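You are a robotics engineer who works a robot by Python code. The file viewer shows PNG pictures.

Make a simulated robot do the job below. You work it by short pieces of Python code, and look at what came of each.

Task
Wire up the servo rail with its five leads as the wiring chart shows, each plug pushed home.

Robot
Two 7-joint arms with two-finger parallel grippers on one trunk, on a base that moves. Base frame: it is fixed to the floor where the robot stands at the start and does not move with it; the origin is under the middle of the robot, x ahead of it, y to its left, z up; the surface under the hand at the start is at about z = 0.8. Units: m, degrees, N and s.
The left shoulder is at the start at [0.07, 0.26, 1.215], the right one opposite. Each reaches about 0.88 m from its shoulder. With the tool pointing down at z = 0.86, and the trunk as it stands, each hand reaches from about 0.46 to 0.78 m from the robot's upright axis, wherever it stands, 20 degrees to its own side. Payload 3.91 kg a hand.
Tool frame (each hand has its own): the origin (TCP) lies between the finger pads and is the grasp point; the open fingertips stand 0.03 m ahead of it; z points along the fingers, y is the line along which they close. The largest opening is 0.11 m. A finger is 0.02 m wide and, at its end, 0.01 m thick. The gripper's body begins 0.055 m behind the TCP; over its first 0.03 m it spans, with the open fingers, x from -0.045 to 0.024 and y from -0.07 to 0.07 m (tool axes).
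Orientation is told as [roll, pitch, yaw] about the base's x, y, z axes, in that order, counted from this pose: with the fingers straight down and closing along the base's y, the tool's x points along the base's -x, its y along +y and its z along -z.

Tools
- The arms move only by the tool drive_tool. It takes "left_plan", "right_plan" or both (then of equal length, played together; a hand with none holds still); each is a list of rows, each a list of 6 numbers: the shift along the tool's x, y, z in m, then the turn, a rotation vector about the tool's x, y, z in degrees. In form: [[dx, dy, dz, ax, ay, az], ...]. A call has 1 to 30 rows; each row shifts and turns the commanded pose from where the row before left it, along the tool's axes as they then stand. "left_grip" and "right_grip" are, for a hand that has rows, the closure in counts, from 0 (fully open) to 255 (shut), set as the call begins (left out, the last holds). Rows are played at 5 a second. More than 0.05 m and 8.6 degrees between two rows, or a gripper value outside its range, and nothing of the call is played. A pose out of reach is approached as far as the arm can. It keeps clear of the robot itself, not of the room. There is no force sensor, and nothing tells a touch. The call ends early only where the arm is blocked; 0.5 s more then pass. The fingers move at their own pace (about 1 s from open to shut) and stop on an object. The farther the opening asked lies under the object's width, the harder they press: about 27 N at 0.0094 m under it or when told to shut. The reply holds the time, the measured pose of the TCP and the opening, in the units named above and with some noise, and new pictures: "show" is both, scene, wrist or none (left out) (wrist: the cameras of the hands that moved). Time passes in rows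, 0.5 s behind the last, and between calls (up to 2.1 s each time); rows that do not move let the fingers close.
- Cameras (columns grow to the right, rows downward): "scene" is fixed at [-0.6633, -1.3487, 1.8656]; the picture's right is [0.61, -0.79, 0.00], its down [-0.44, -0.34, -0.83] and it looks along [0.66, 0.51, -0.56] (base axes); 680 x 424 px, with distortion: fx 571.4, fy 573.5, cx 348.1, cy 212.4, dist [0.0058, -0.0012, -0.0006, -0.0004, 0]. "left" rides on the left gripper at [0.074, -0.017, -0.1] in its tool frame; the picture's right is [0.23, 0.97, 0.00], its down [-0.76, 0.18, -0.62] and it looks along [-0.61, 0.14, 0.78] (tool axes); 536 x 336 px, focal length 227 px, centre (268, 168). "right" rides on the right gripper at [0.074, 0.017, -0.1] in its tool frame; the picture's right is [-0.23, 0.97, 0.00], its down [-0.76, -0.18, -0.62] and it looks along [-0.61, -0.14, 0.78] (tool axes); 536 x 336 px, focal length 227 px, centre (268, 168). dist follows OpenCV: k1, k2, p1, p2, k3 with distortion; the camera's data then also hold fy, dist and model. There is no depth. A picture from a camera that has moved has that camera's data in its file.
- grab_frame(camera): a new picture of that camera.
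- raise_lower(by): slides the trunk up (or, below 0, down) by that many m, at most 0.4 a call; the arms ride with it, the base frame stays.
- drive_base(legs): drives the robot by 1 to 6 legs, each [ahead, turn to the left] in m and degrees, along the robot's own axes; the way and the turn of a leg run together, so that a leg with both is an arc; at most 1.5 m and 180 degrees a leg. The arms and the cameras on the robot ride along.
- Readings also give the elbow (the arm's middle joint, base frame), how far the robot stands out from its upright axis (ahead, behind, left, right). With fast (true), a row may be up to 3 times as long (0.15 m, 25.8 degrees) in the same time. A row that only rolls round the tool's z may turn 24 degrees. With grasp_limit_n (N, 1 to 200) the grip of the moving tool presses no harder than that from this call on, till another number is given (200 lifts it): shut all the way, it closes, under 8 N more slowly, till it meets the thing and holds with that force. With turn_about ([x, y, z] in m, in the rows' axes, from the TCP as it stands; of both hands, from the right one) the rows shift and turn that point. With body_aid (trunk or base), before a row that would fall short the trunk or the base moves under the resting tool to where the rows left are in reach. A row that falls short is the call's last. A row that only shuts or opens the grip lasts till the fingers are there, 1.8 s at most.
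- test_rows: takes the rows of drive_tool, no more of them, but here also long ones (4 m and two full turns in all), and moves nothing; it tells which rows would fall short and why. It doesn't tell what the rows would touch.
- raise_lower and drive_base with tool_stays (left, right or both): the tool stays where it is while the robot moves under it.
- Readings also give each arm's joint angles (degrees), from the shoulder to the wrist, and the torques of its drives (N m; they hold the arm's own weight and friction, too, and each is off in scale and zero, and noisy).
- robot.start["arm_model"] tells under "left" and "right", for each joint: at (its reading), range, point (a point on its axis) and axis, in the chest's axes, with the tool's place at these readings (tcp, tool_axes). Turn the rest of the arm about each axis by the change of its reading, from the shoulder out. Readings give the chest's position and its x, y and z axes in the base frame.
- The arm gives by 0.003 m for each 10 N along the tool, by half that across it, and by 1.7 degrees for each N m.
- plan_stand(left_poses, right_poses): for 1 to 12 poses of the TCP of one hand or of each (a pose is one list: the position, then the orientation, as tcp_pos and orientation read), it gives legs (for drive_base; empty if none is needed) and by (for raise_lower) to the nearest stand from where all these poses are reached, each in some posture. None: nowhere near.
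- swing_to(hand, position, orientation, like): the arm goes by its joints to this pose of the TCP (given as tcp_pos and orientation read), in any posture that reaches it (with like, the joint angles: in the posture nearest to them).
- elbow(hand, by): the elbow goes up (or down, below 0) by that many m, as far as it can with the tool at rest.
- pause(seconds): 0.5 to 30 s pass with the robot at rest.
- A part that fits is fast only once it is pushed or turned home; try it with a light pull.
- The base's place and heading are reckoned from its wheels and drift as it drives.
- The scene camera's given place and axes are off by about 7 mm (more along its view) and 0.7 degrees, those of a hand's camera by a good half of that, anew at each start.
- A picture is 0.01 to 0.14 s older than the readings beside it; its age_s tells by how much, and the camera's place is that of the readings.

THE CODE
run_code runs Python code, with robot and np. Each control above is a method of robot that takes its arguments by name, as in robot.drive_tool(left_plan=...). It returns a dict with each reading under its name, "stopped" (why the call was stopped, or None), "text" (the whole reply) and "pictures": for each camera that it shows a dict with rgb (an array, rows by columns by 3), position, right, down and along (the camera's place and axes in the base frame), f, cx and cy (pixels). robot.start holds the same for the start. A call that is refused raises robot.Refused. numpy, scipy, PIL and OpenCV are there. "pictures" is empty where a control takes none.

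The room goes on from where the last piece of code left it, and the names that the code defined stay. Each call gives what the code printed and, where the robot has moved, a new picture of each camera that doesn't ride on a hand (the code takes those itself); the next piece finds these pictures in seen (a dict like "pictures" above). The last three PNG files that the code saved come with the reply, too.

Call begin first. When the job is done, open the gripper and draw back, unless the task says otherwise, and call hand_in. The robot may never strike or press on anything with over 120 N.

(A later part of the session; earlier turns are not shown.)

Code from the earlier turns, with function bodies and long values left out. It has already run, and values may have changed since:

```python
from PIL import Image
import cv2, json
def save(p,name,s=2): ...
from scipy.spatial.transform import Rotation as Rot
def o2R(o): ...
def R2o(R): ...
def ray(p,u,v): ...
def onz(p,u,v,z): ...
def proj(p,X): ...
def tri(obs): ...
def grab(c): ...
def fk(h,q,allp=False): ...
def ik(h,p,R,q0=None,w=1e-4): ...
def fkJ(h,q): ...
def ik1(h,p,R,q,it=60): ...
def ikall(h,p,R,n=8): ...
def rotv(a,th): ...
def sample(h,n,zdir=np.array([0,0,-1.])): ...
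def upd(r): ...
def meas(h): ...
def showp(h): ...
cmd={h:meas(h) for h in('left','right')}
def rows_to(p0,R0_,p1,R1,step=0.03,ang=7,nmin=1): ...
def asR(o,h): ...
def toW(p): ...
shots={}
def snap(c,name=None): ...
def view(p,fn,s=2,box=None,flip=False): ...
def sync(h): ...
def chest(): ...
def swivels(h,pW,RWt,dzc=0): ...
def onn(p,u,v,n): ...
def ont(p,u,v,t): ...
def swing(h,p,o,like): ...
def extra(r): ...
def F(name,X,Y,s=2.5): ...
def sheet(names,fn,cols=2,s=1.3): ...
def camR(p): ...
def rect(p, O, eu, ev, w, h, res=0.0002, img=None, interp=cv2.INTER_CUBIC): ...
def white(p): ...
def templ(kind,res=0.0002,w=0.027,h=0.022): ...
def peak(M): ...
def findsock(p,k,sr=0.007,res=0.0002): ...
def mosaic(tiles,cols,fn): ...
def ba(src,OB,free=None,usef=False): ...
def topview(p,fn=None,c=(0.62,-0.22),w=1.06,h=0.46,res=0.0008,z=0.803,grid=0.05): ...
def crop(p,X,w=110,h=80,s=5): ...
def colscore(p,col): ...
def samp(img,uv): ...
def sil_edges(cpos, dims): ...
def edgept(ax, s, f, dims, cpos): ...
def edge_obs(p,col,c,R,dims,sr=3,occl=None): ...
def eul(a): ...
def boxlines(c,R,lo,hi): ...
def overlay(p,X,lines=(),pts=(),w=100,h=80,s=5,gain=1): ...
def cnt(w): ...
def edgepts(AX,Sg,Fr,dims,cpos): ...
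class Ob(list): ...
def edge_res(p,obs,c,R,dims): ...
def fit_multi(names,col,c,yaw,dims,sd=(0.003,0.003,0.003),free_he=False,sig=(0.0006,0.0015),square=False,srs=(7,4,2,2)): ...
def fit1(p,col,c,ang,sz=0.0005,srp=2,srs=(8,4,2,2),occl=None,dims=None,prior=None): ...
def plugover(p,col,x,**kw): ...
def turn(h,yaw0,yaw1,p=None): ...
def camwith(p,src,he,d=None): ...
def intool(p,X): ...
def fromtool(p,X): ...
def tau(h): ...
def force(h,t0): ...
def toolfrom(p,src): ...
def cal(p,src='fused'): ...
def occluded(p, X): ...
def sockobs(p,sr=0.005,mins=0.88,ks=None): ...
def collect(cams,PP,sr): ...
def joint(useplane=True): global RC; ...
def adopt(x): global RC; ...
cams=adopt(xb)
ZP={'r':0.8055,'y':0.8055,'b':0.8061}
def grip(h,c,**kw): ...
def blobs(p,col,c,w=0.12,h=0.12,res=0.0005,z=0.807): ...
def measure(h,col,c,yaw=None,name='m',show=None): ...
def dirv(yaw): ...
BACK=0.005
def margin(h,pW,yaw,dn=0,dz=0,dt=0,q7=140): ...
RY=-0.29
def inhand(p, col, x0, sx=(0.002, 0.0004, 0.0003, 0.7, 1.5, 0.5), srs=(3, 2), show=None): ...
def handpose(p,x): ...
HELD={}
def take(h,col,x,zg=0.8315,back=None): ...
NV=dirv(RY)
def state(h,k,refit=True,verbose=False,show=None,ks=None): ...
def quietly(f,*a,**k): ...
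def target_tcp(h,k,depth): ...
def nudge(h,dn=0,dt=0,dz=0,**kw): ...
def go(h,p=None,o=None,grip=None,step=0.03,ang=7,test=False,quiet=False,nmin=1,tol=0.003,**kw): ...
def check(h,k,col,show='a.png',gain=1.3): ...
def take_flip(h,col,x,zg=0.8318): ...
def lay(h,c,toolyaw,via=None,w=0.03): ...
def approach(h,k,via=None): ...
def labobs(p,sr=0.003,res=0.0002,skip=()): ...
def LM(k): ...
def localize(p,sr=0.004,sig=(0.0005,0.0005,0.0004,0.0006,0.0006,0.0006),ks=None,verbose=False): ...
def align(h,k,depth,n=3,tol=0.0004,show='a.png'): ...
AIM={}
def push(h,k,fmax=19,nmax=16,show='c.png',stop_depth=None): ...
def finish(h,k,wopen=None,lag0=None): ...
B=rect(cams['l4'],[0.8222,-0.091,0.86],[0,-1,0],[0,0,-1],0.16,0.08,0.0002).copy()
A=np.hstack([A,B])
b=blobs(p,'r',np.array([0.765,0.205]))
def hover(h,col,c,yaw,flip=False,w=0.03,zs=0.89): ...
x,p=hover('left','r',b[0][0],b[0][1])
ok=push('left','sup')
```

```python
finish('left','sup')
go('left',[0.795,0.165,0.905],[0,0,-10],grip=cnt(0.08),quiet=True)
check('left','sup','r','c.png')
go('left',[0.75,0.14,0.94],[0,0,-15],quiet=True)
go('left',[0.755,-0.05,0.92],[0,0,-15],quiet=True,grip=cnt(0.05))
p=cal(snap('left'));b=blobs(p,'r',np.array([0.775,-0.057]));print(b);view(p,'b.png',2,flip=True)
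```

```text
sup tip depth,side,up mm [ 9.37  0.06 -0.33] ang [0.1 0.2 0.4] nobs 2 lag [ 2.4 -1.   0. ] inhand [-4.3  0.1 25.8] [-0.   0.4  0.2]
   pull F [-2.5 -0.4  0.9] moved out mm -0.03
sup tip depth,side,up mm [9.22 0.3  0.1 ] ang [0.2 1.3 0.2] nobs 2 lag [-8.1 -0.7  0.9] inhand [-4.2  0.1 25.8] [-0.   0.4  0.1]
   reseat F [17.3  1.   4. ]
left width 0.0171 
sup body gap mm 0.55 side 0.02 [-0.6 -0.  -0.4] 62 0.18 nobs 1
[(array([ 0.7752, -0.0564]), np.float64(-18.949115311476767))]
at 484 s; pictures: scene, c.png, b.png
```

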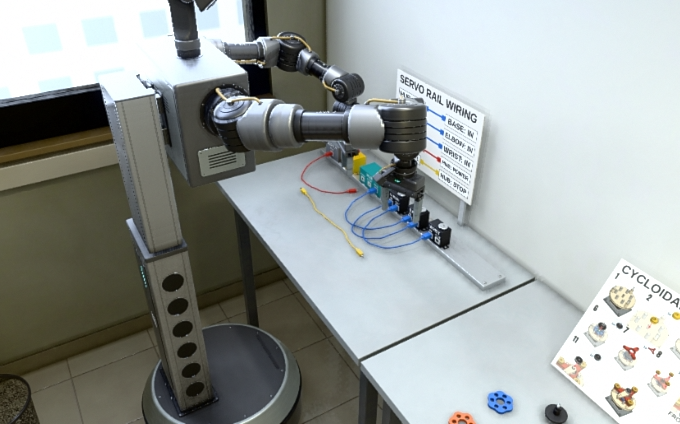

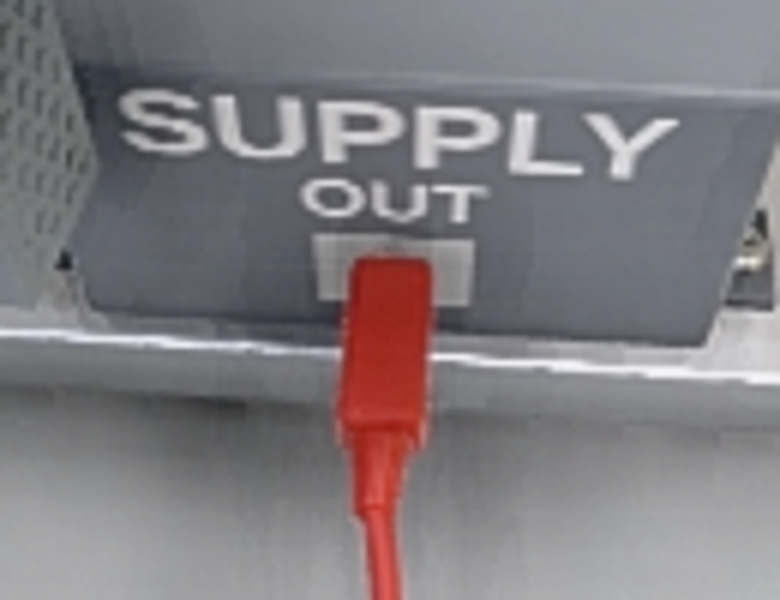

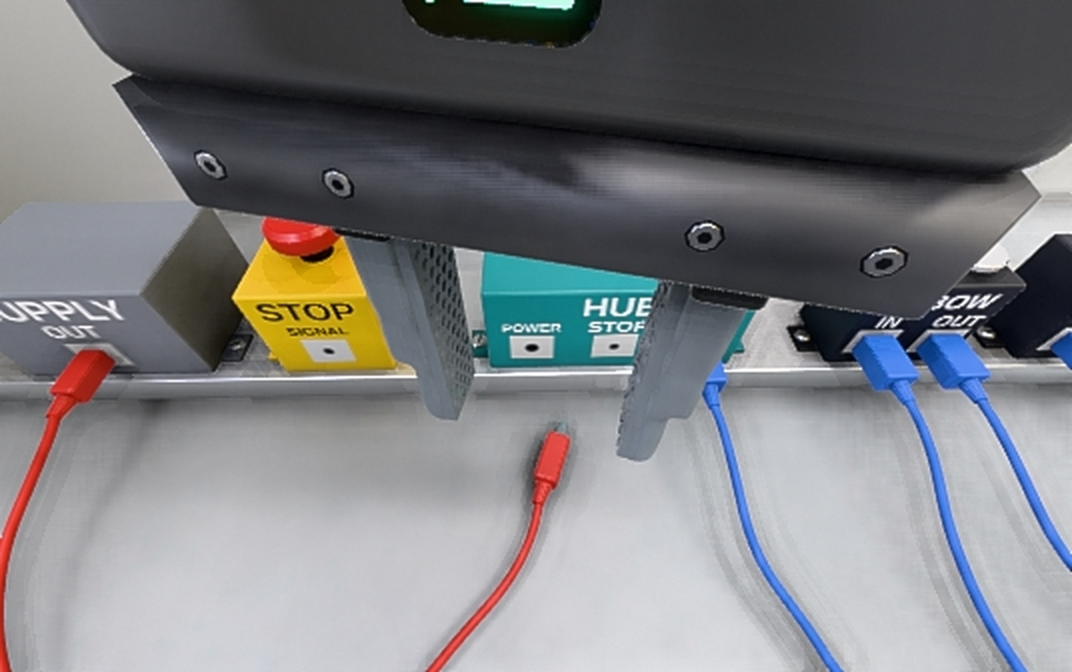

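```python
x,p=hover('left','r',b[0][0],b[0][1]);showp('left')
take('left','r',x)
e=approach('left','hpow',via=[0.765,-0.052,0.862,-10])
ok=False
if abs(e[1:]).max()<0.001: ok=push('left','hpow');print(ok)
view(shots['s'],'b.png',2,flip=True)
```

```text
plug [  0.7751  -0.0569   0.8056  -1.3254   0.1128 -20.0755] 62 0.15 in tool [-4.7  -0.76 44.34]
lag [ 0.8 -0.1 -0.2] [ 0.12 -0.15  0.13]
left [ 0.7706 -0.0548  0.8505] [  0.2  -0.1 -18.8] w 0.0305 q [78.6, -1.7, -113.0, 59.5, -64.8, 1.0, 135.2]
plug [  0.7748  -0.0571   0.8058  -0.9194  -0.1608 -20.3143] 62 0.18 in tool [-5.25 -0.39 25.51]
 by size alone [-4.24 -0.59 24.06]
 rel [-1.08 -0.14  0.01]
left width 0.0106 
inhand [-4.94  0.1  25.52] [-0.08 -0.06  0.05] 30 0.16
inhand [-4.9  0.1 25.5] [-0.05  0.1  -0.03] 30 0.2
hpow tip depth,side,up mm [-8.14 -0.84 -0.02] ang [ 0.2 -0.2 -0.2] nobs 1 lag [-0.6 -0.8 -0.1] inhand [-5.3  0.1 25.5] [-0.  -0.1 -0. ]
hpow tip depth,side,up mm [-3.8   0.35 -0.54] ang [ 0.1 -0.4 -0.1] nobs 2 lag [-1.2 -0.5 -0.7] inhand [-5.1  0.1 25.5] [-0.1 -0.2  0.1]
hpow tip depth,side,up mm [-3.12  0.2   0.24] ang [ 0.1 -0.3 -0.1] nobs 3 lag [-0.7 -0.5 -0.2] inhand [-4.9  0.1 25.5] [-0.1 -0.2  0.1]
hpow tip depth,side,up mm [-1.83  0.4   0.24] ang [ 0.1 -0.3 -0.3] nobs 3 lag [-1.4 -0.2 -0.1] inhand [-4.9  0.1 25.5] [-0.1 -0.2  0.1]
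   F [ 1.1 -1.1 -2.8]
hpow tip depth,side,up mm [ 0.19 -0.05  0.28] ang [ 0.1 -0.3 -0.2] nobs 3 lag [-1.4 -0.7 -0.1] inhand [-4.9  0.1 25.5] [-0.1 -0.2  0.1]
   F [ 1.8 -0.8 -3.1]
hpow tip depth,side,up mm [ 1.03 -0.05  0.31] ang [ 0.1 -0.1 -0.2] nobs 3 lag [-2.5 -0.6  0. ] inhand [-4.9  0.  25.5] [-0.1 -0.2  0.1]
   F [ 4.1  0.7 -2.4]
hpow tip depth,side,up mm [ 2.77 -0.09  0.32] ang [ 0.1  0.1 -0.3] nobs 3 lag [-2.7 -0.6  0.1] inhand [-4.9  0.  25.5] [-0.1 -0.1  0. ]
   F [ 6.3  0.6 -0.4]
hpow tip depth,side,up mm [ 3.76 -0.16  0.33] ang [ 0.1  0.2 -0.3] nobs 3 lag [-3.7 -0.7  0.2] inhand [-5.   0.  25.5] [-0.1 -0.1  0. ]
   F [ 9.2  0.3 -1.4]
hpow tip depth,side,up mm [4.55 0.   0.3 ] ang [ 0.   0.3 -0.4] nobs 3 lag [-4.9 -0.5  0.2] inhand [-5.   0.1 25.5] [-0.1 -0.1  0. ]
   F [11.  -0.2  0.3]
hpow tip depth,side,up mm [7.47 0.01 0.4 ] ang [ 0.1  0.1 -0.2] nobs 3 lag [-4.  -0.6  0.2] inhand [-5.   0.1 25.5] [-0.1 -0.2  0.1]
   F [9.9 1.  1.1]
hpow tip depth,side,up mm [9.13 0.02 0.39] ang [ 0.2  0.1 -0.3] nobs 3 lag [-4.4 -0.6  0.2] inhand [-5.1  0.1 25.5] [-0.  -0.3  0.1]
   F [11.8 -0.3 -0.3]
hpow tip depth,side,up mm [9.19 0.05 0.31] ang [ 0.1  0.3 -0.2] nobs 3 lag [-6.3 -0.6  0.2] inhand [-5.1  0.1 25.5] [-0.1 -0.2  0.1]
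   F [16.   0.1  1.2]
hpow tip depth,side,up mm [9.21 0.05 0.29] ang [ 0.2  0.6 -0.3] nobs 3 lag [-8.2 -0.6  0.3] inhand [-5.2  0.1 25.5] [-0.1 -0.3  0.1]
   F [21.  -0.1  2.9]
True
at 498 s; pictures: scene, a.png, c.png, b.png
```

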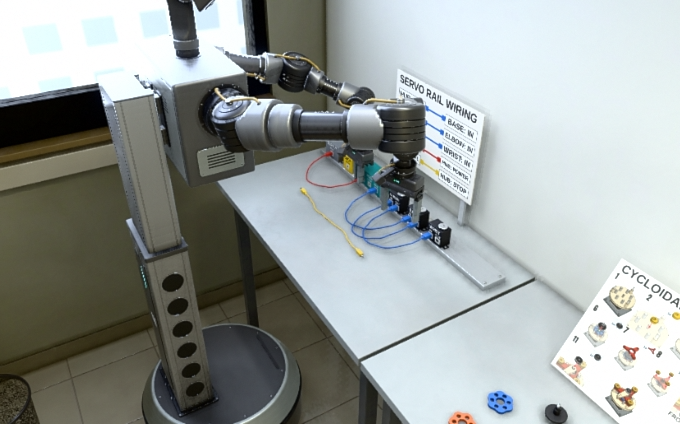

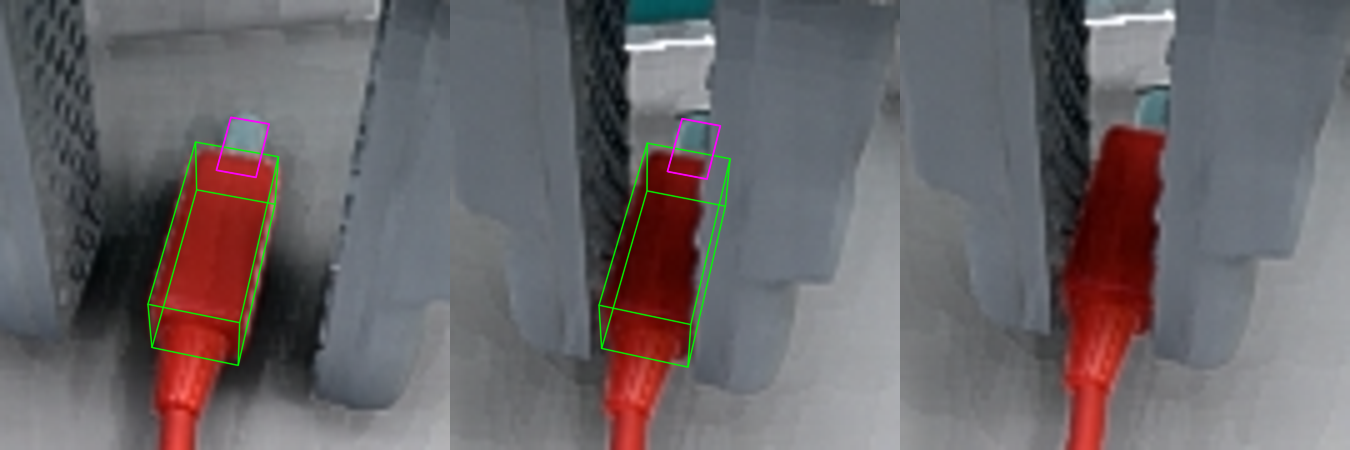

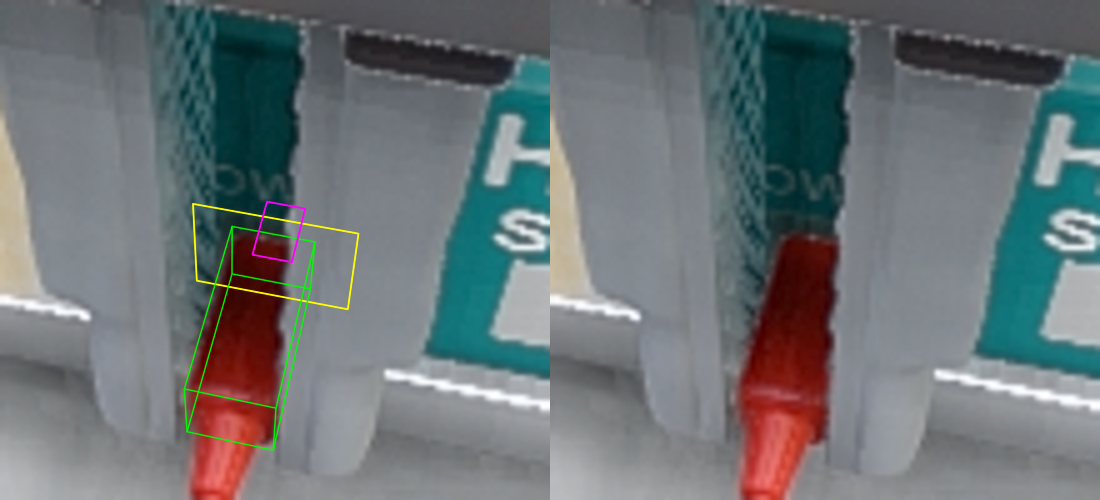

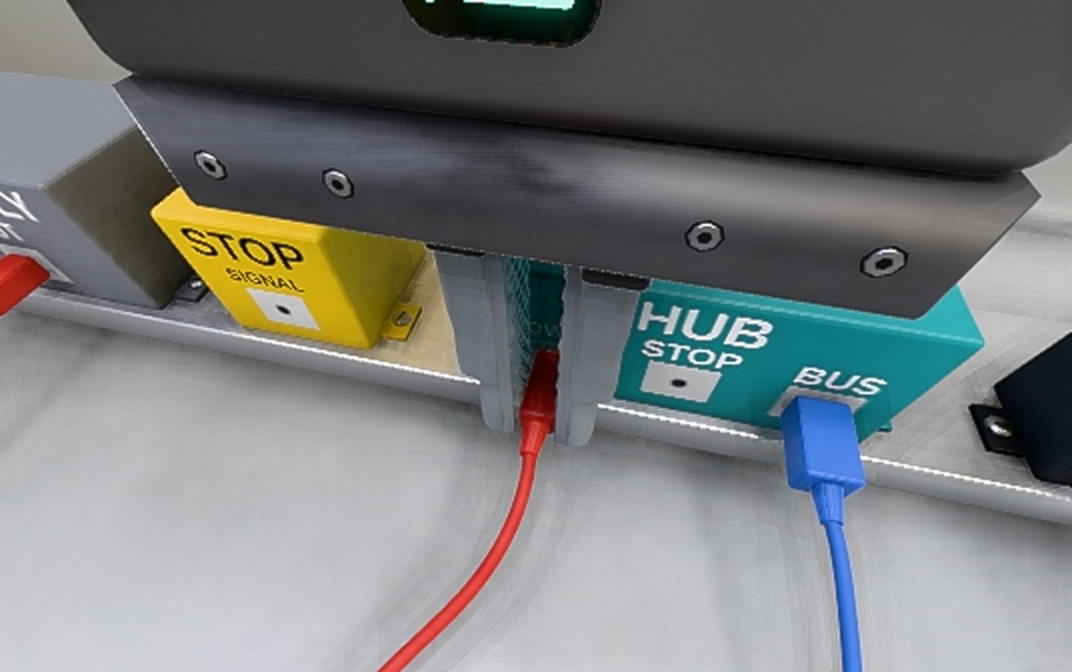

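```python
finish('left','hpow')
go('left',[0.79,-0.055,0.905],[0,0,-10],grip=cnt(0.08),quiet=True)
check('left','hpow','r','c.png')
go('left',[0.73,-0.02,0.93],[0,0,-25],quiet=True,grip=0)
yn=[]
for nm,p,o in [('y0',[0.66,0.03,0.87],[0,-25,-30]),('y1',[0.64,0.02,0.86],[0,0,-45]),('y2',[0.626,0.01,0.86],[0,0,-90]),('y3',[0.612,0.02,0.86],[0,0,-135]),('y4',[0.606,0.03,0.86],[0,0,-179])]:
    if go('left',p,o,test=True):
        go('left',p,o,ang=8.5,quiet=True);snap('left',nm);yn.append(nm)
p=cal(shots[yn[-1]]);b=blobs(p,'y',np.array([0.626,0.03]));print(b)
tl=[]
for n in yn:
    p=cal(shots[n]);x,no,rms=fit1(p,'y',np.r_[b[0][0],ZP['y']],[0,0,b[0][1]],sz=0.0002);print(n,x,no,rms);tl.append(plugover(p,'y',x,w=110,h=90,s=4))
mosaic(tl,3,'a.png')
```

```text
hpow tip depth,side,up mm [8.98 0.07 0.44] ang [ 0.1 -0.7 -0.3] nobs 3 lag [ 2.1 -0.5 -0.2] inhand [-5.   0.1 25.5] [-0.1 -0.3  0.1]
   pull F [-3.9  1.7 -2.7] moved out mm 0.22
hpow tip depth,side,up mm [ 9.27 -0.01  0.34] ang [ 0.1  0.4 -0.2] nobs 3 lag [-7.  -0.6  0.2] inhand [-5.2  0.1 25.5] [-0.  -0.3  0.1]
   reseat F [15.2  1.2  1. ]
left width 0.0166 
hpow body gap mm 0.45 side 0.08 [-0.6  0.  -0.4] 62 0.19 nobs 6
[(array([0.6255, 0.026 ]), np.float64(86.93068688925202))]
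y0 [ 0.6253  0.0268  0.8055  0.8862 -1.1253 88.4864] 57 0.3072495295929934
y1 [ 0.6261  0.0277  0.8055 -0.3298 -1.9181 88.8187] 57 0.1848947003772461
y2 [ 0.6265  0.0264  0.8055  1.2849 -0.229  87.7469] 56 0.1366877965175332
y3 [ 0.6263  0.0262  0.8055  1.6131 -0.4682 87.2908] 57 0.15886236163353815
y4 [ 0.6255  0.0274  0.8056 -1.8047 -1.1512 87.1398] 57 0.21479867087895244
at 513 s; pictures: scene, c.png, a.png
```

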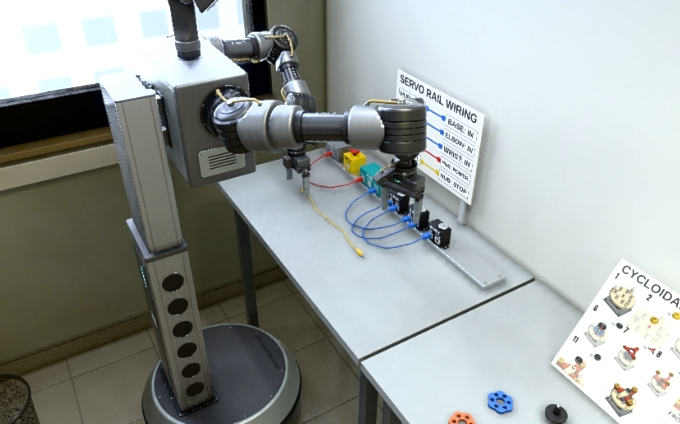

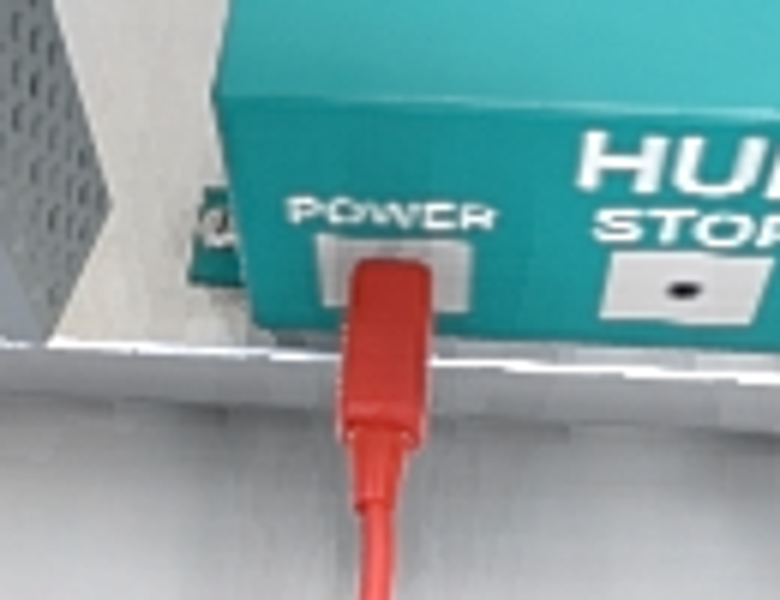

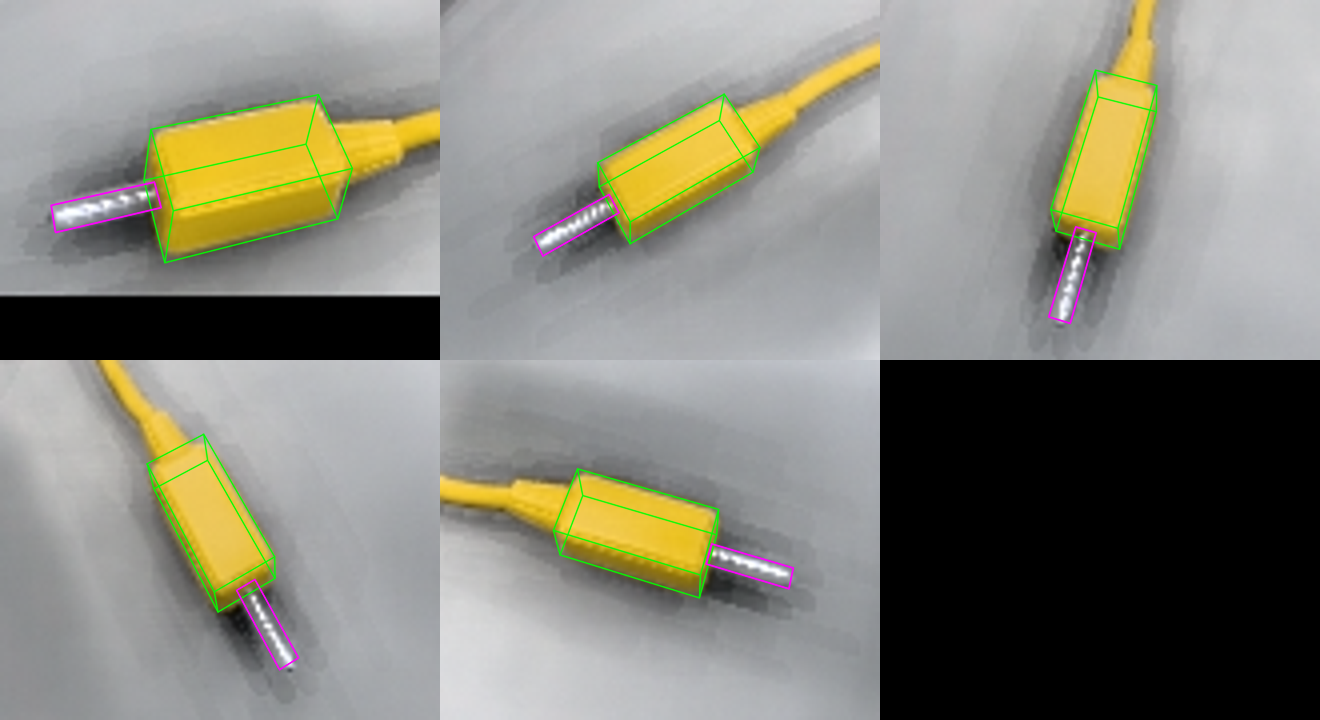

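```python
go('left',[0.626,0.026,0.89],[0,0,-92],quiet=True,grip=cnt(0.03))
x,p=hover('left','y',np.array([0.626,0.027]),87.7-360,flip=True)
take_flip('left','y',x)
go('left',[0.65,0.10,0.88],[0,0,-115],step=0.012,ang=5,quiet=True)
go('left',[0.715,0.085,0.88],[0,0,-170],step=0.012,ang=5,quiet=True)
go('left',[0.73,0.065,0.865],[0,0,-215],step=0.012,ang=5,quiet=True)
view(cal(snap('left')),'c.png',2,flip=True)
p=lay('left',[0.73,0.065],-215)
b=blobs(p,'y',np.array([0.73,0.065]));print(b)
go('left',[0.72,0.065,0.92],[0,0,-120],quiet=True,ang=8.5,grip=cnt(0.08))
go('left',[0.71,0.065,0.94],[0,0,-25],quiet=True,ang=8.5);showp('left')
p=cal(snap('left'));view(p,'b.png',2,flip=True)
```

```text
plug [ 0.6259  0.0273  0.8054  0.336  -1.3366 87.6654] 57 0.15 in tool [ 0.3   0.23 43.71]
lag [-0.7  0.5 -0.6] [-0.08 -0.13 -0.06]
left width 0.0109 
left width 0.0299 
[(array([0.7312, 0.076 ]), np.float64(0.3510343209344383))]
left [0.7106 0.065  0.94  ] [  0.    0.  -24.9] w 0.0797 q [91.1, 22.2, -110.5, 101.0, -70.1, -2.8, 143.5]
at 536 s; pictures: scene, a.png, c.png, b.png
```

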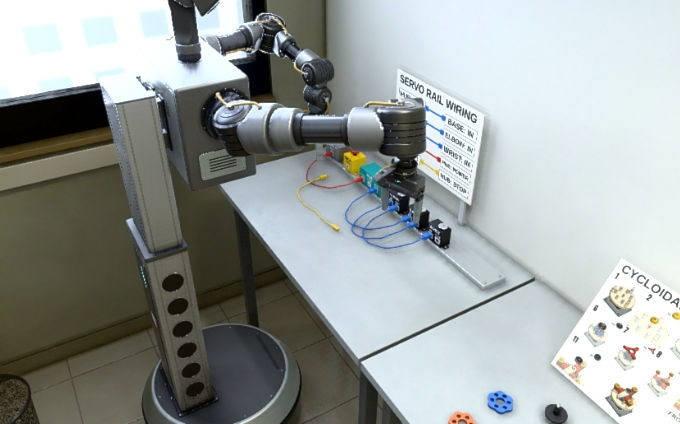

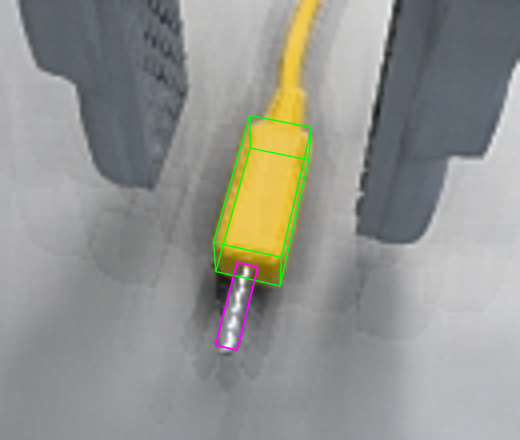

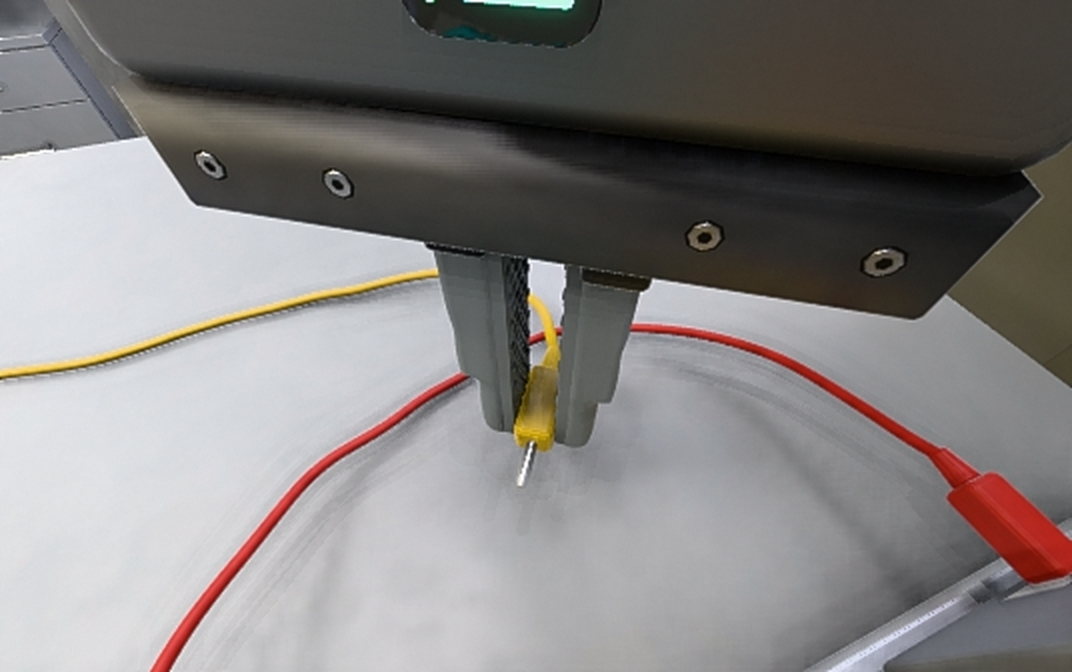

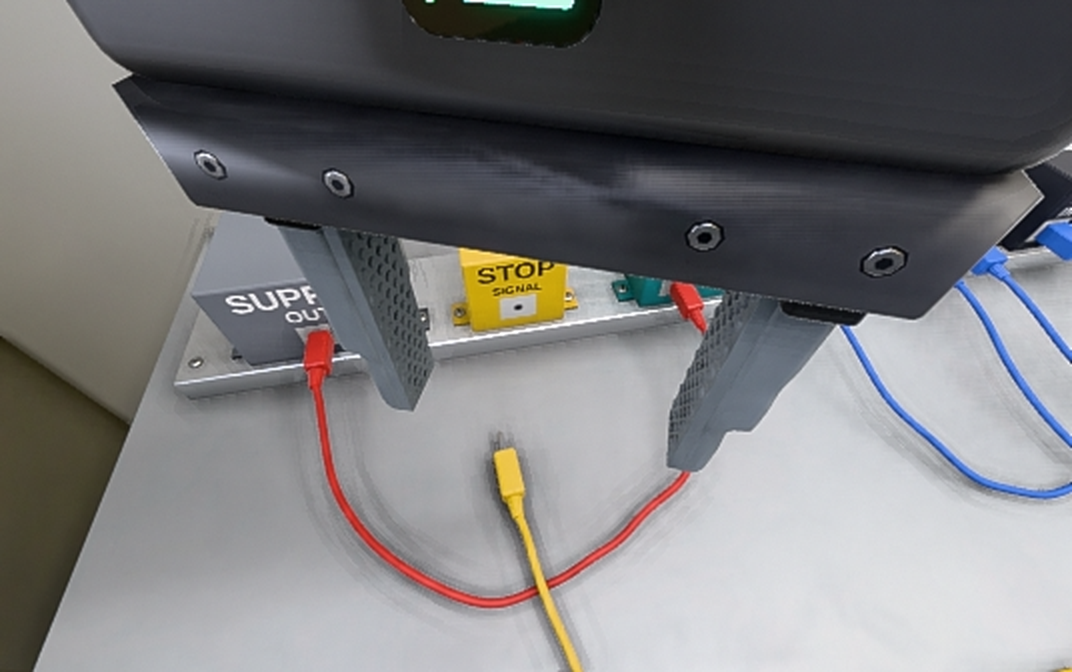

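```python
_state=state
def state(h,k,refit=True,**kw): return _state(h,k,refit=refit and not HELD[h].get('freeze'),**kw)
x,p=hover('left','y',b[0][0],b[0][1]);showp('left')
take('left','y',x)
go('left',[0.735,0.065,0.8625],[0,0,RY],step=0.01,quiet=True)
p=cal(snap('left'));HELD['left']['x']=inhand(p,'y',HELD['left']['x0']);HELD['left']['freeze']=True
e=approach('left','stop')
_=state('left','stop',verbose=True);view(shots['s'],'c.png',2,flip=True)
```

```text
plug [ 0.7329  0.0765  0.8055 -1.8843  1.033   2.2826] 62 0.16 in tool [-7.71  0.27 43.7 ]
lag [-1.1  0.  -0.7] [-0.01  0.26 -0.01]
left [0.7254 0.0761 0.8491] [-0.   0.2  0.3] w 0.0304 q [79.7, 20.9, -111.2, 86.8, -64.8, -8.0, 156.4]
plug [ 0.7328  0.0774  0.8057 -1.2924  0.3249  2.274 ] 62 0.21 in tool [-3.83 -0.18 25.74]
 by size alone [-3.01 -0.34 24.49]
 rel [-1.46  0.64  0.11]
left width 0.0109 
inhand [-4.15  0.17 25.74] [-0.11  0.52  0.08] 31 0.21
inhand [-3.9   0.13 25.77] [-0.13  0.73  0.05] 31 0.29
inhand [-3.91  0.14 25.75] [-0.1   0.71  0.03] 31 0.29
stop tip depth,side,up mm [-7.42  1.    0.5 ] ang [0.  0.4 0.3] nobs 1 lag [0.4 0.8 0.7] inhand [-3.9  0.1 25.8] [-0.1  0.7  0. ]
stop tip depth,side,up mm [-2.13 -0.43 -0.31] ang [0.1 0.4 0.3] nobs 1 lag [1.3 0.3 0.3] inhand [-3.9  0.1 25.8] [-0.1  0.7  0. ]
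stop tip depth,side,up mm [-2.38 -0.37 -0.41] ang [0.  0.4 0.3] nobs 1 lag [1.5 0.2 0.1] inhand [-3.9  0.1 25.8] [-0.1  0.7  0. ]
[('hstop', 0.95)] d [ 0.37  0.41 -0.07] [ 0.   -0.    0.01] res [0.01 0.01]
stop tip depth,side,up mm [-2.38 -0.37 -0.41] ang [0.  0.4 0.3] nobs 1 lag [1.5 0.2 0.1] inhand [-3.9  0.1 25.8] [-0.1  0.7  0. ]
at 545 s; pictures: scene, a.png, b.png, c.png
```

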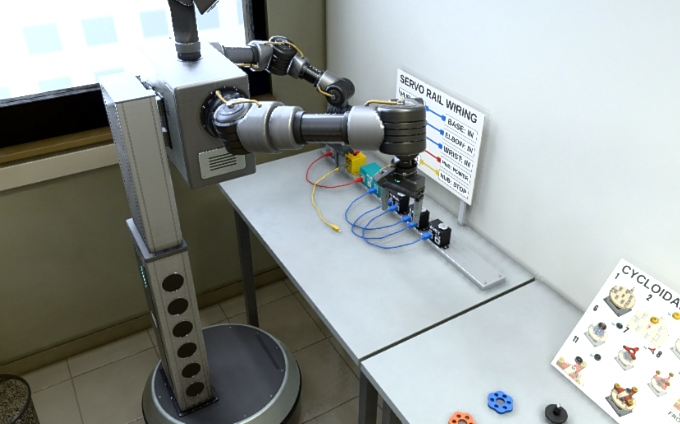

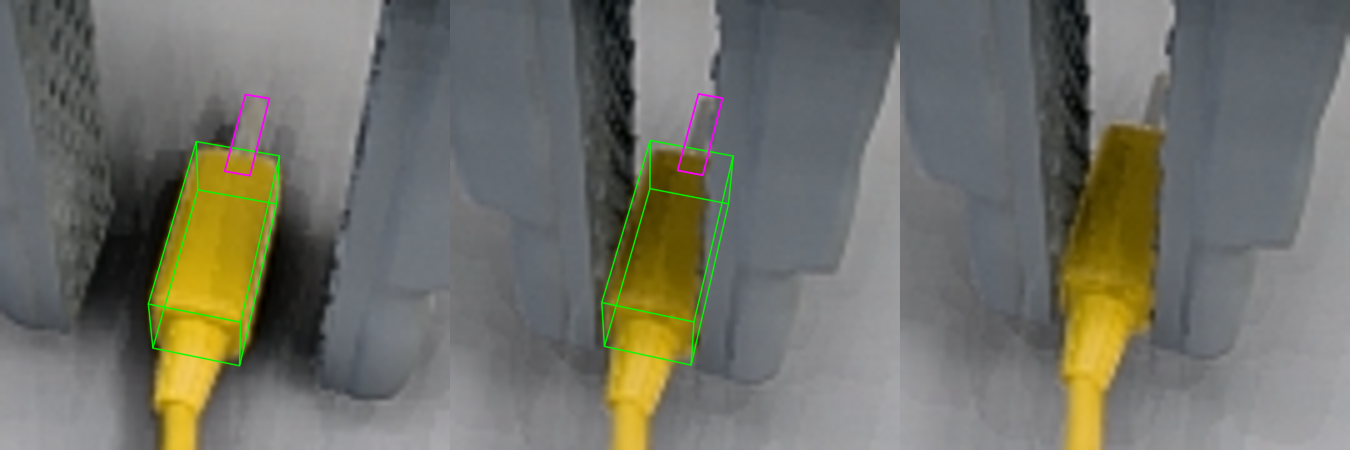

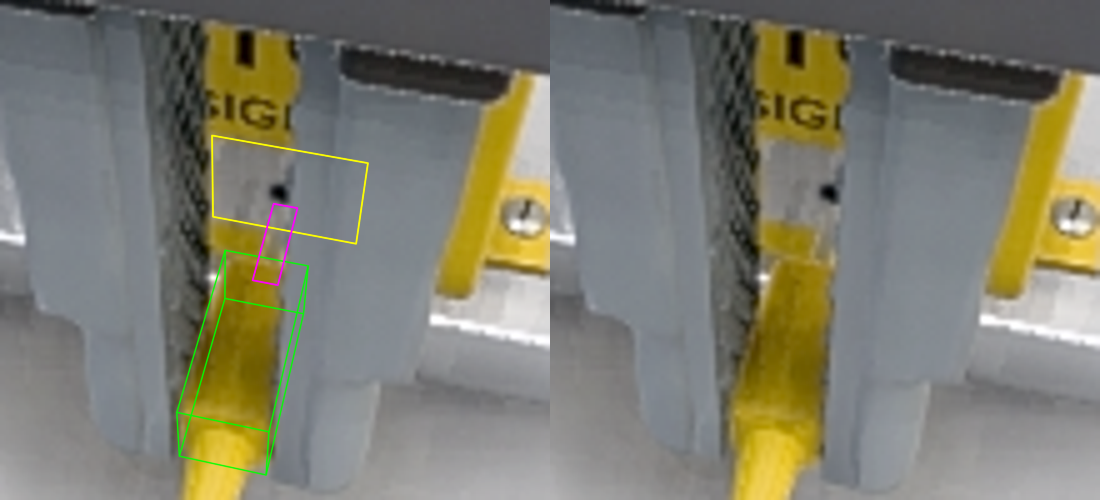

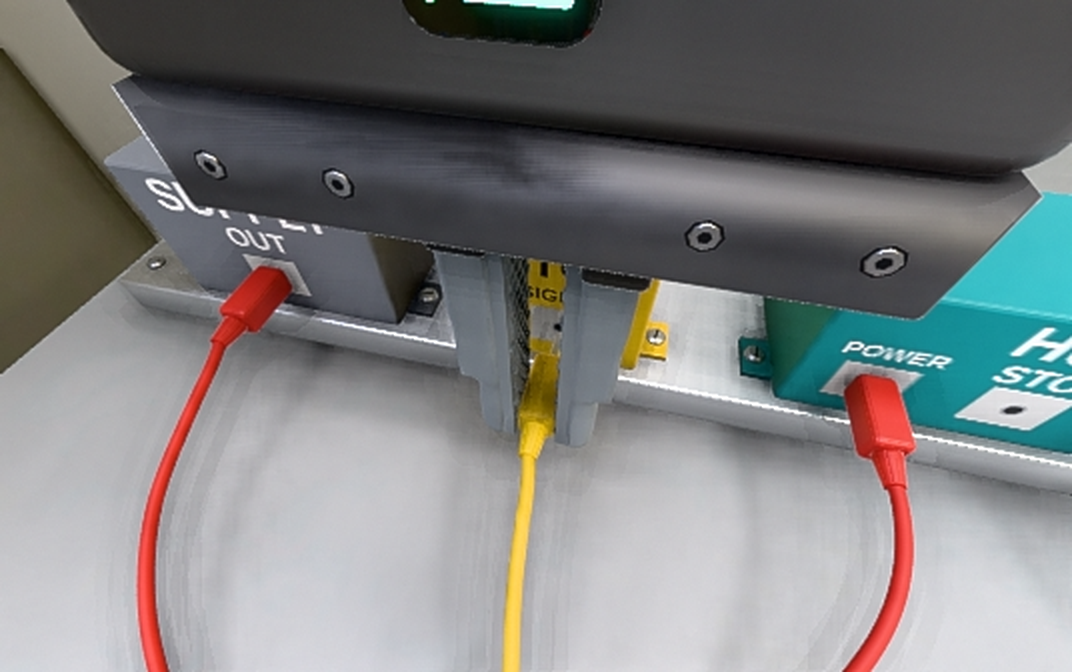

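```python
AIM['left']=np.array([0,0.0002,0.0003])
ok=push('left','stop',nmax=17);print(ok)
```

```text
stop tip depth,side,up mm [-1.06 -0.11 -0.24] ang [0.1 0.5 0.3] nobs 3 lag [ 0.8  0.3 -0. ] inhand [-3.9  0.1 25.8] [-0.1  0.7  0. ]
   F [ 0.7 -1.2 -1.3]
stop tip depth,side,up mm [0.95 0.11 0.19] ang [0.  0.4 0.3] nobs 3 lag [0.8 0.5 0.4] inhand [-3.9  0.1 25.8] [-0.1  0.7  0. ]
   F [ 1.8 -1.2 -2.8]
stop tip depth,side,up mm [2.38 0.31 1.1 ] ang [0.1 0.4 0.3] nobs 3 lag [0.3 0.6 1.3] inhand [-3.9  0.1 25.8] [-0.1  0.7  0. ]
   F [ 2.1 -1.1 -0.4]
stop tip depth,side,up mm [3.76 0.23 1.1 ] ang [0.1 0.4 0.4] nobs 3 lag [-0.4  0.5  1.3] inhand [-3.9  0.1 25.8] [-0.1  0.7  0. ]
   F [ 3.8 -2.4 -4.2]
stop tip depth,side,up mm [5.61 0.14 1.07] ang [0.2 0.3 0.4] nobs 3 lag [-0.5  0.4  1.2] inhand [-3.9  0.1 25.8] [-0.1  0.7  0. ]
   F [ 3.2 -2.3 -2. ]
stop tip depth,side,up mm [6.67 0.25 0.98] ang [0.2 0.4 0.3] nobs 2 lag [-1.4  0.5  1.2] inhand [-3.9  0.1 25.8] [-0.1  0.7  0. ]
   F [ 5.4 -1.8 -2.6]
stop tip depth,side,up mm [7.41 0.32 1.02] ang [0.2 0.6 0.2] nobs 2 lag [-2.6  0.7  1.3] inhand [-3.9  0.1 25.8] [-0.1  0.7  0. ]
   F [ 8.2 -1.1 -2.7]
stop tip depth,side,up mm [8.14 0.32 0.94] ang [0.2 0.8 0.3] nobs 2 lag [-3.8  0.7  1.4] inhand [-3.9  0.1 25.8] [-0.1  0.7  0. ]
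   F [11.1 -1.8 -1.5]
stop tip depth,side,up mm [8.94 0.33 0.92] ang [0.1 0.9 0.2] nobs 2 lag [-5.   0.7  1.4] inhand [-3.9  0.1 25.8] [-0.1  0.7  0. ]
   F [13.8 -1.4 -1.1]
stop tip depth,side,up mm [12.69  0.34  0.7 ] ang [0.  0.9 0.2] nobs 2 lag [-3.2  0.8  1.2] inhand [-3.9  0.1 25.8] [-0.1  0.7  0. ]
   F [11.5 -0.7  1.5]
stop tip depth,side,up mm [13.05  0.43  0.71] ang [-0.   1.2  0.1] nobs 2 lag [-4.7  1.   1.3] inhand [-3.9  0.1 25.8] [-0.1  0.7  0. ]
   F [14.4 -0.7  3.5]
stop tip depth,side,up mm [13.09  0.33  0.67] ang [0.  1.3 0.2] nobs 2 lag [-6.6  0.8  1.3] inhand [-3.9  0.1 25.8] [-0.1  0.7  0. ]
   F [17.8 -1.2  1.3]
stop tip depth,side,up mm [13.13  0.28  0.48] ang [0.  1.5 0.2] nobs 2 lag [-8.5  0.8  1.2] inhand [-3.9  0.1 25.8] [-0.1  0.7  0. ]
   F [21.8 -1.2  1.8]
True
at 552 s; pictures: scene, c.png
```

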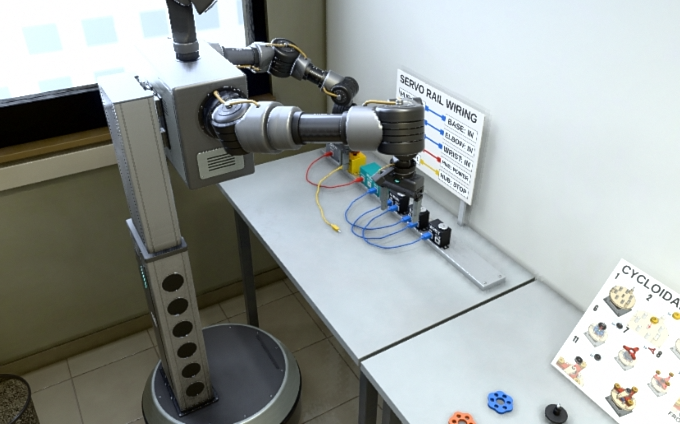

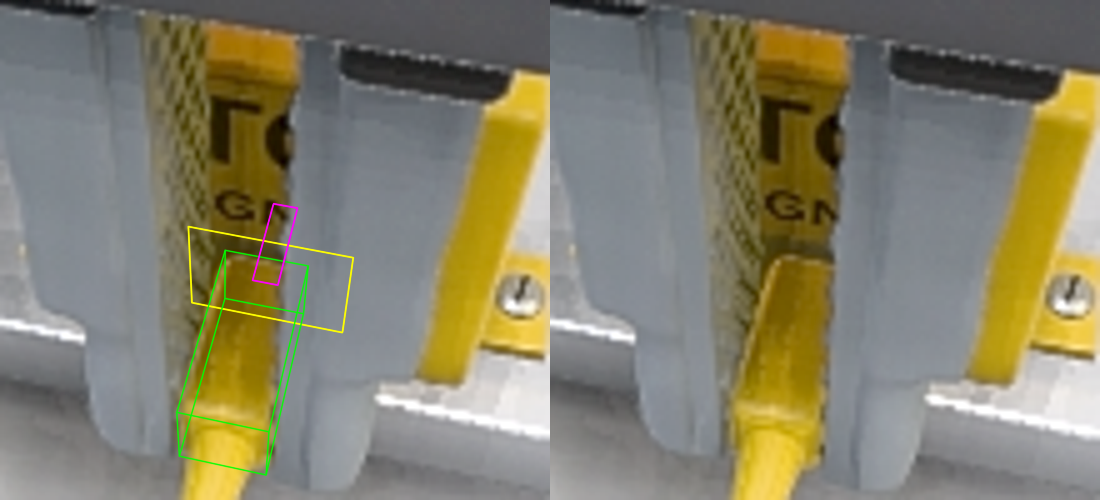

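```python
finish('left','stop')
go('left',[0.79,0.05,0.91],[0,0,-10],grip=cnt(0.08),quiet=True)
check('left','stop','y','c.png')
go('left',[0.74,0.03,0.95],[0,0,-30],quiet=True)
go('left',[0.62,-0.10,0.98],[0,0,-80],quiet=True);showp('left')
p=cal(snap('left'));b=blobs(p,'y',np.array([0.61,-0.19]),0.2,0.2);print(b);view(p,'b.png',2,flip=True)
```

```text
stop tip depth,side,up mm [13.11  0.34  0.61] ang [-0.1  0.4  0.3] nobs 2 lag [2.3 0.7 0.8] inhand [-3.9  0.1 25.8] [-0.1  0.7  0. ]
   pull F [-1.  -1.9 -1.5] moved out mm 0.02
stop tip depth,side,up mm [13.15  0.3   0.53] ang [0.  1.4 0.1] nobs 2 lag [-7.2  0.8  1.2] inhand [-3.9  0.1 25.8] [-0.1  0.7  0. ]
   reseat F [18.5 -1.6  3.7]
left width 0.0167 
stop body gap mm 1.11 side -0.04 [-0.5  0.   0.1] 62 0.16 nobs 5
left [ 0.6217 -0.1002  0.9795] [  0.    0.3 -80.2] w 0.0793 q [96.6, -1.9, -109.3, 106.8, -69.8, 0.8, 118.0]
[(array([ 0.6105, -0.2192]), np.float64(-84.06911091984186))]
at 561 s; pictures: scene, c.png, b.png
```

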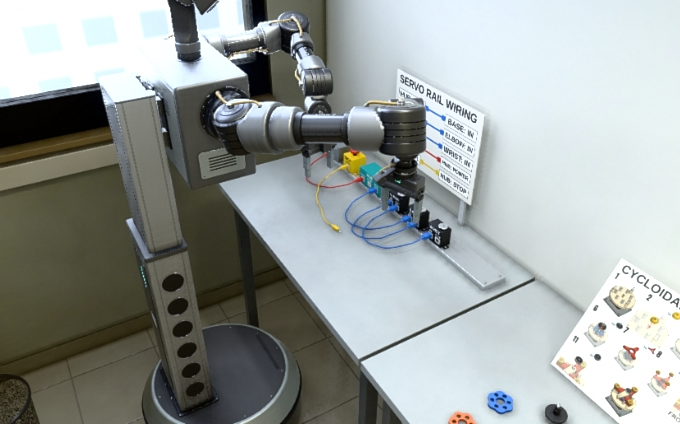

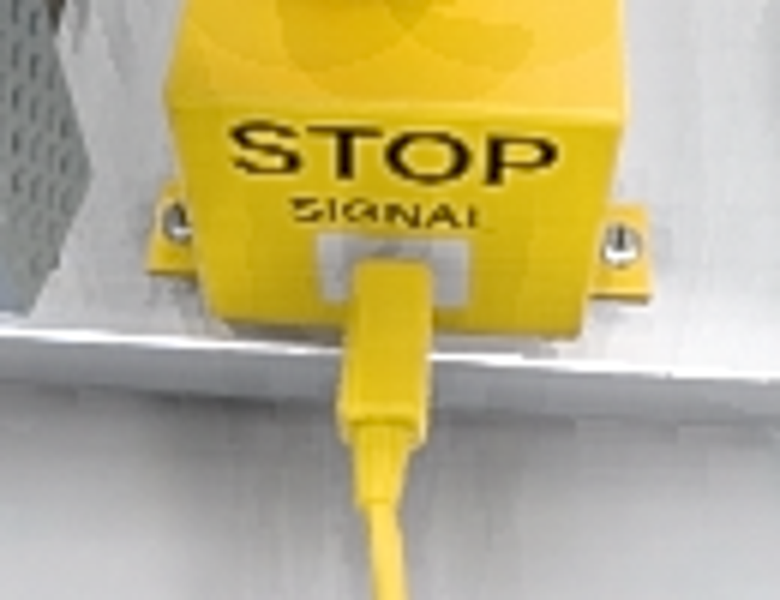

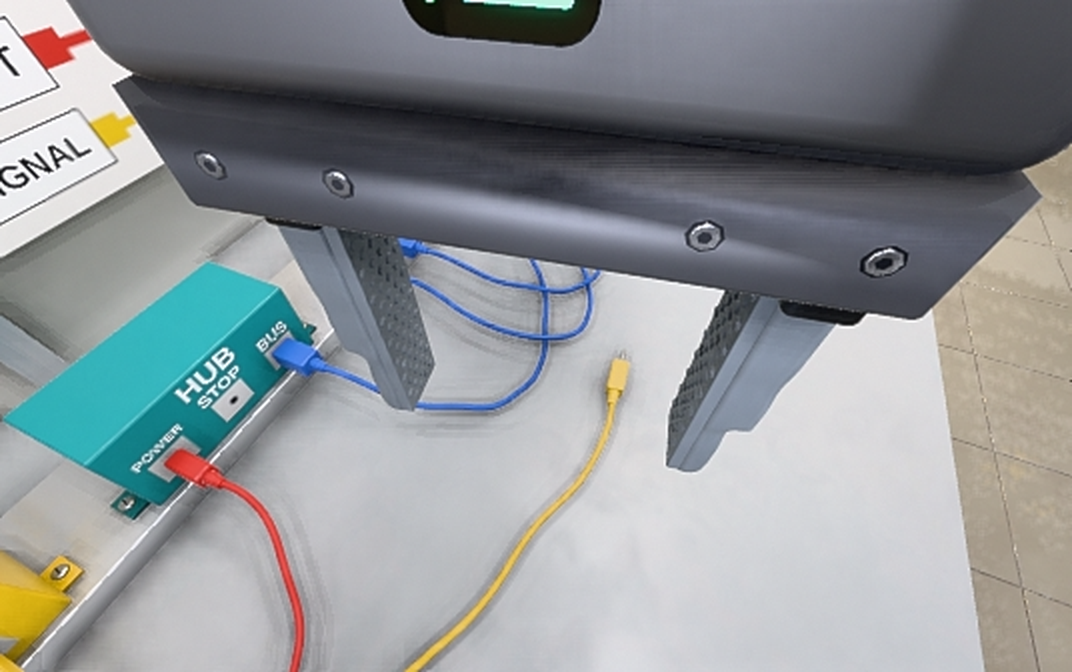

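```python
go('right',[0.64,-0.55,1.03],[0,0,20],quiet=True)
if go('left',[0.61,-0.213,0.8315],[0,0,-84],test=True):
    x,p=hover('left','y',b[0][0],b[0][1]);showp('left')
    take('left','y',x)
    go('left',[0.64,-0.17,0.90],[0,0,-65],step=0.012,ang=5,quiet=True)
    go('left',[0.71,-0.11,0.91],[0,0,-25],step=0.012,ang=5,quiet=True)
    e=approach('left','hstop',via=[0.755,-0.091,0.89,-4])
    _=state('left','hstop',verbose=True);view(shots['s'],'c.png',2,flip=True);showp('left')
    print(go('left',cmd['left'][0]+NV*0.028,None,test=True))
```

```text
plug [  0.6094  -0.2208   0.8054  -1.4545   0.425  -83.9628] 62 0.15 in tool [-6.96 -2.57 45.22]
lag [ 1.3  0.4 -0.3] [ 0.22 -0.32  0.23]
left [ 0.6111 -0.2138  0.8507] [  0.4   0.1 -83.8] w 0.0302 q [79.0, -20.6, -116.1, 73.7, -66.1, -4.2, 102.4]
plug [  0.6112  -0.2204   0.8055   0.0676  -0.6554 -84.0391] 62 0.15 in tool [-3.97  0.38 26.57]
 by size alone [-3.75  0.34 26.28]
 rel [ 0.1  -0.49 -0.19]
left width 0.011 
inhand [-3.76 -0.03 26.56] [ 0.03 -0.53  0.02] 30 0.16
inhand [-3.73  0.01 26.57] [-0.02 -0.41  0.  ] 31 0.19
hstop tip depth,side,up mm [-7.45 -0.62 -1.13] ang [-0.2  0.2 -0.2] nobs 0 lag [ 0.7 -0.4 -1. ] inhand [-3.7 -0.1 26.6] [-0.1 -0.1  0. ]
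hstop tip depth,side,up mm [-3.3   0.31 -0.61] ang [-0.2  0.  -0.1] nobs 0 lag [ 0.1 -0.1 -1.7] inhand [-4.  -0.  26.6] [-0.  -0.3  0. ]
hstop tip depth,side,up mm [-3.45  0.12 -0.45] ang [-0.2  0.  -0.1] nobs 0 lag [-0.2 -0.2 -1.8] inhand [-4.  -0.  26.6] [-0.  -0.3  0. ]
inhand [-4.02 -0.03 26.6 ] [-0.04 -0.33  0.05] 30 0.18
hstop tip depth,side,up mm [-3.42  0.12 -0.43] ang [-0.2 -0.  -0.1] nobs 0 lag [-0.2 -0.2 -1.8] inhand [-4.  -0.  26.6] [-0.  -0.3  0. ]
left [ 0.7883 -0.0898  0.8618] [-0.1  0.3 -0.5] w 0.011 q [78.0, -8.5, -108.8, 45.9, -69.6, 3.3, 146.7]
True
at 577 s; pictures: scene, a.png, b.png, c.png
```

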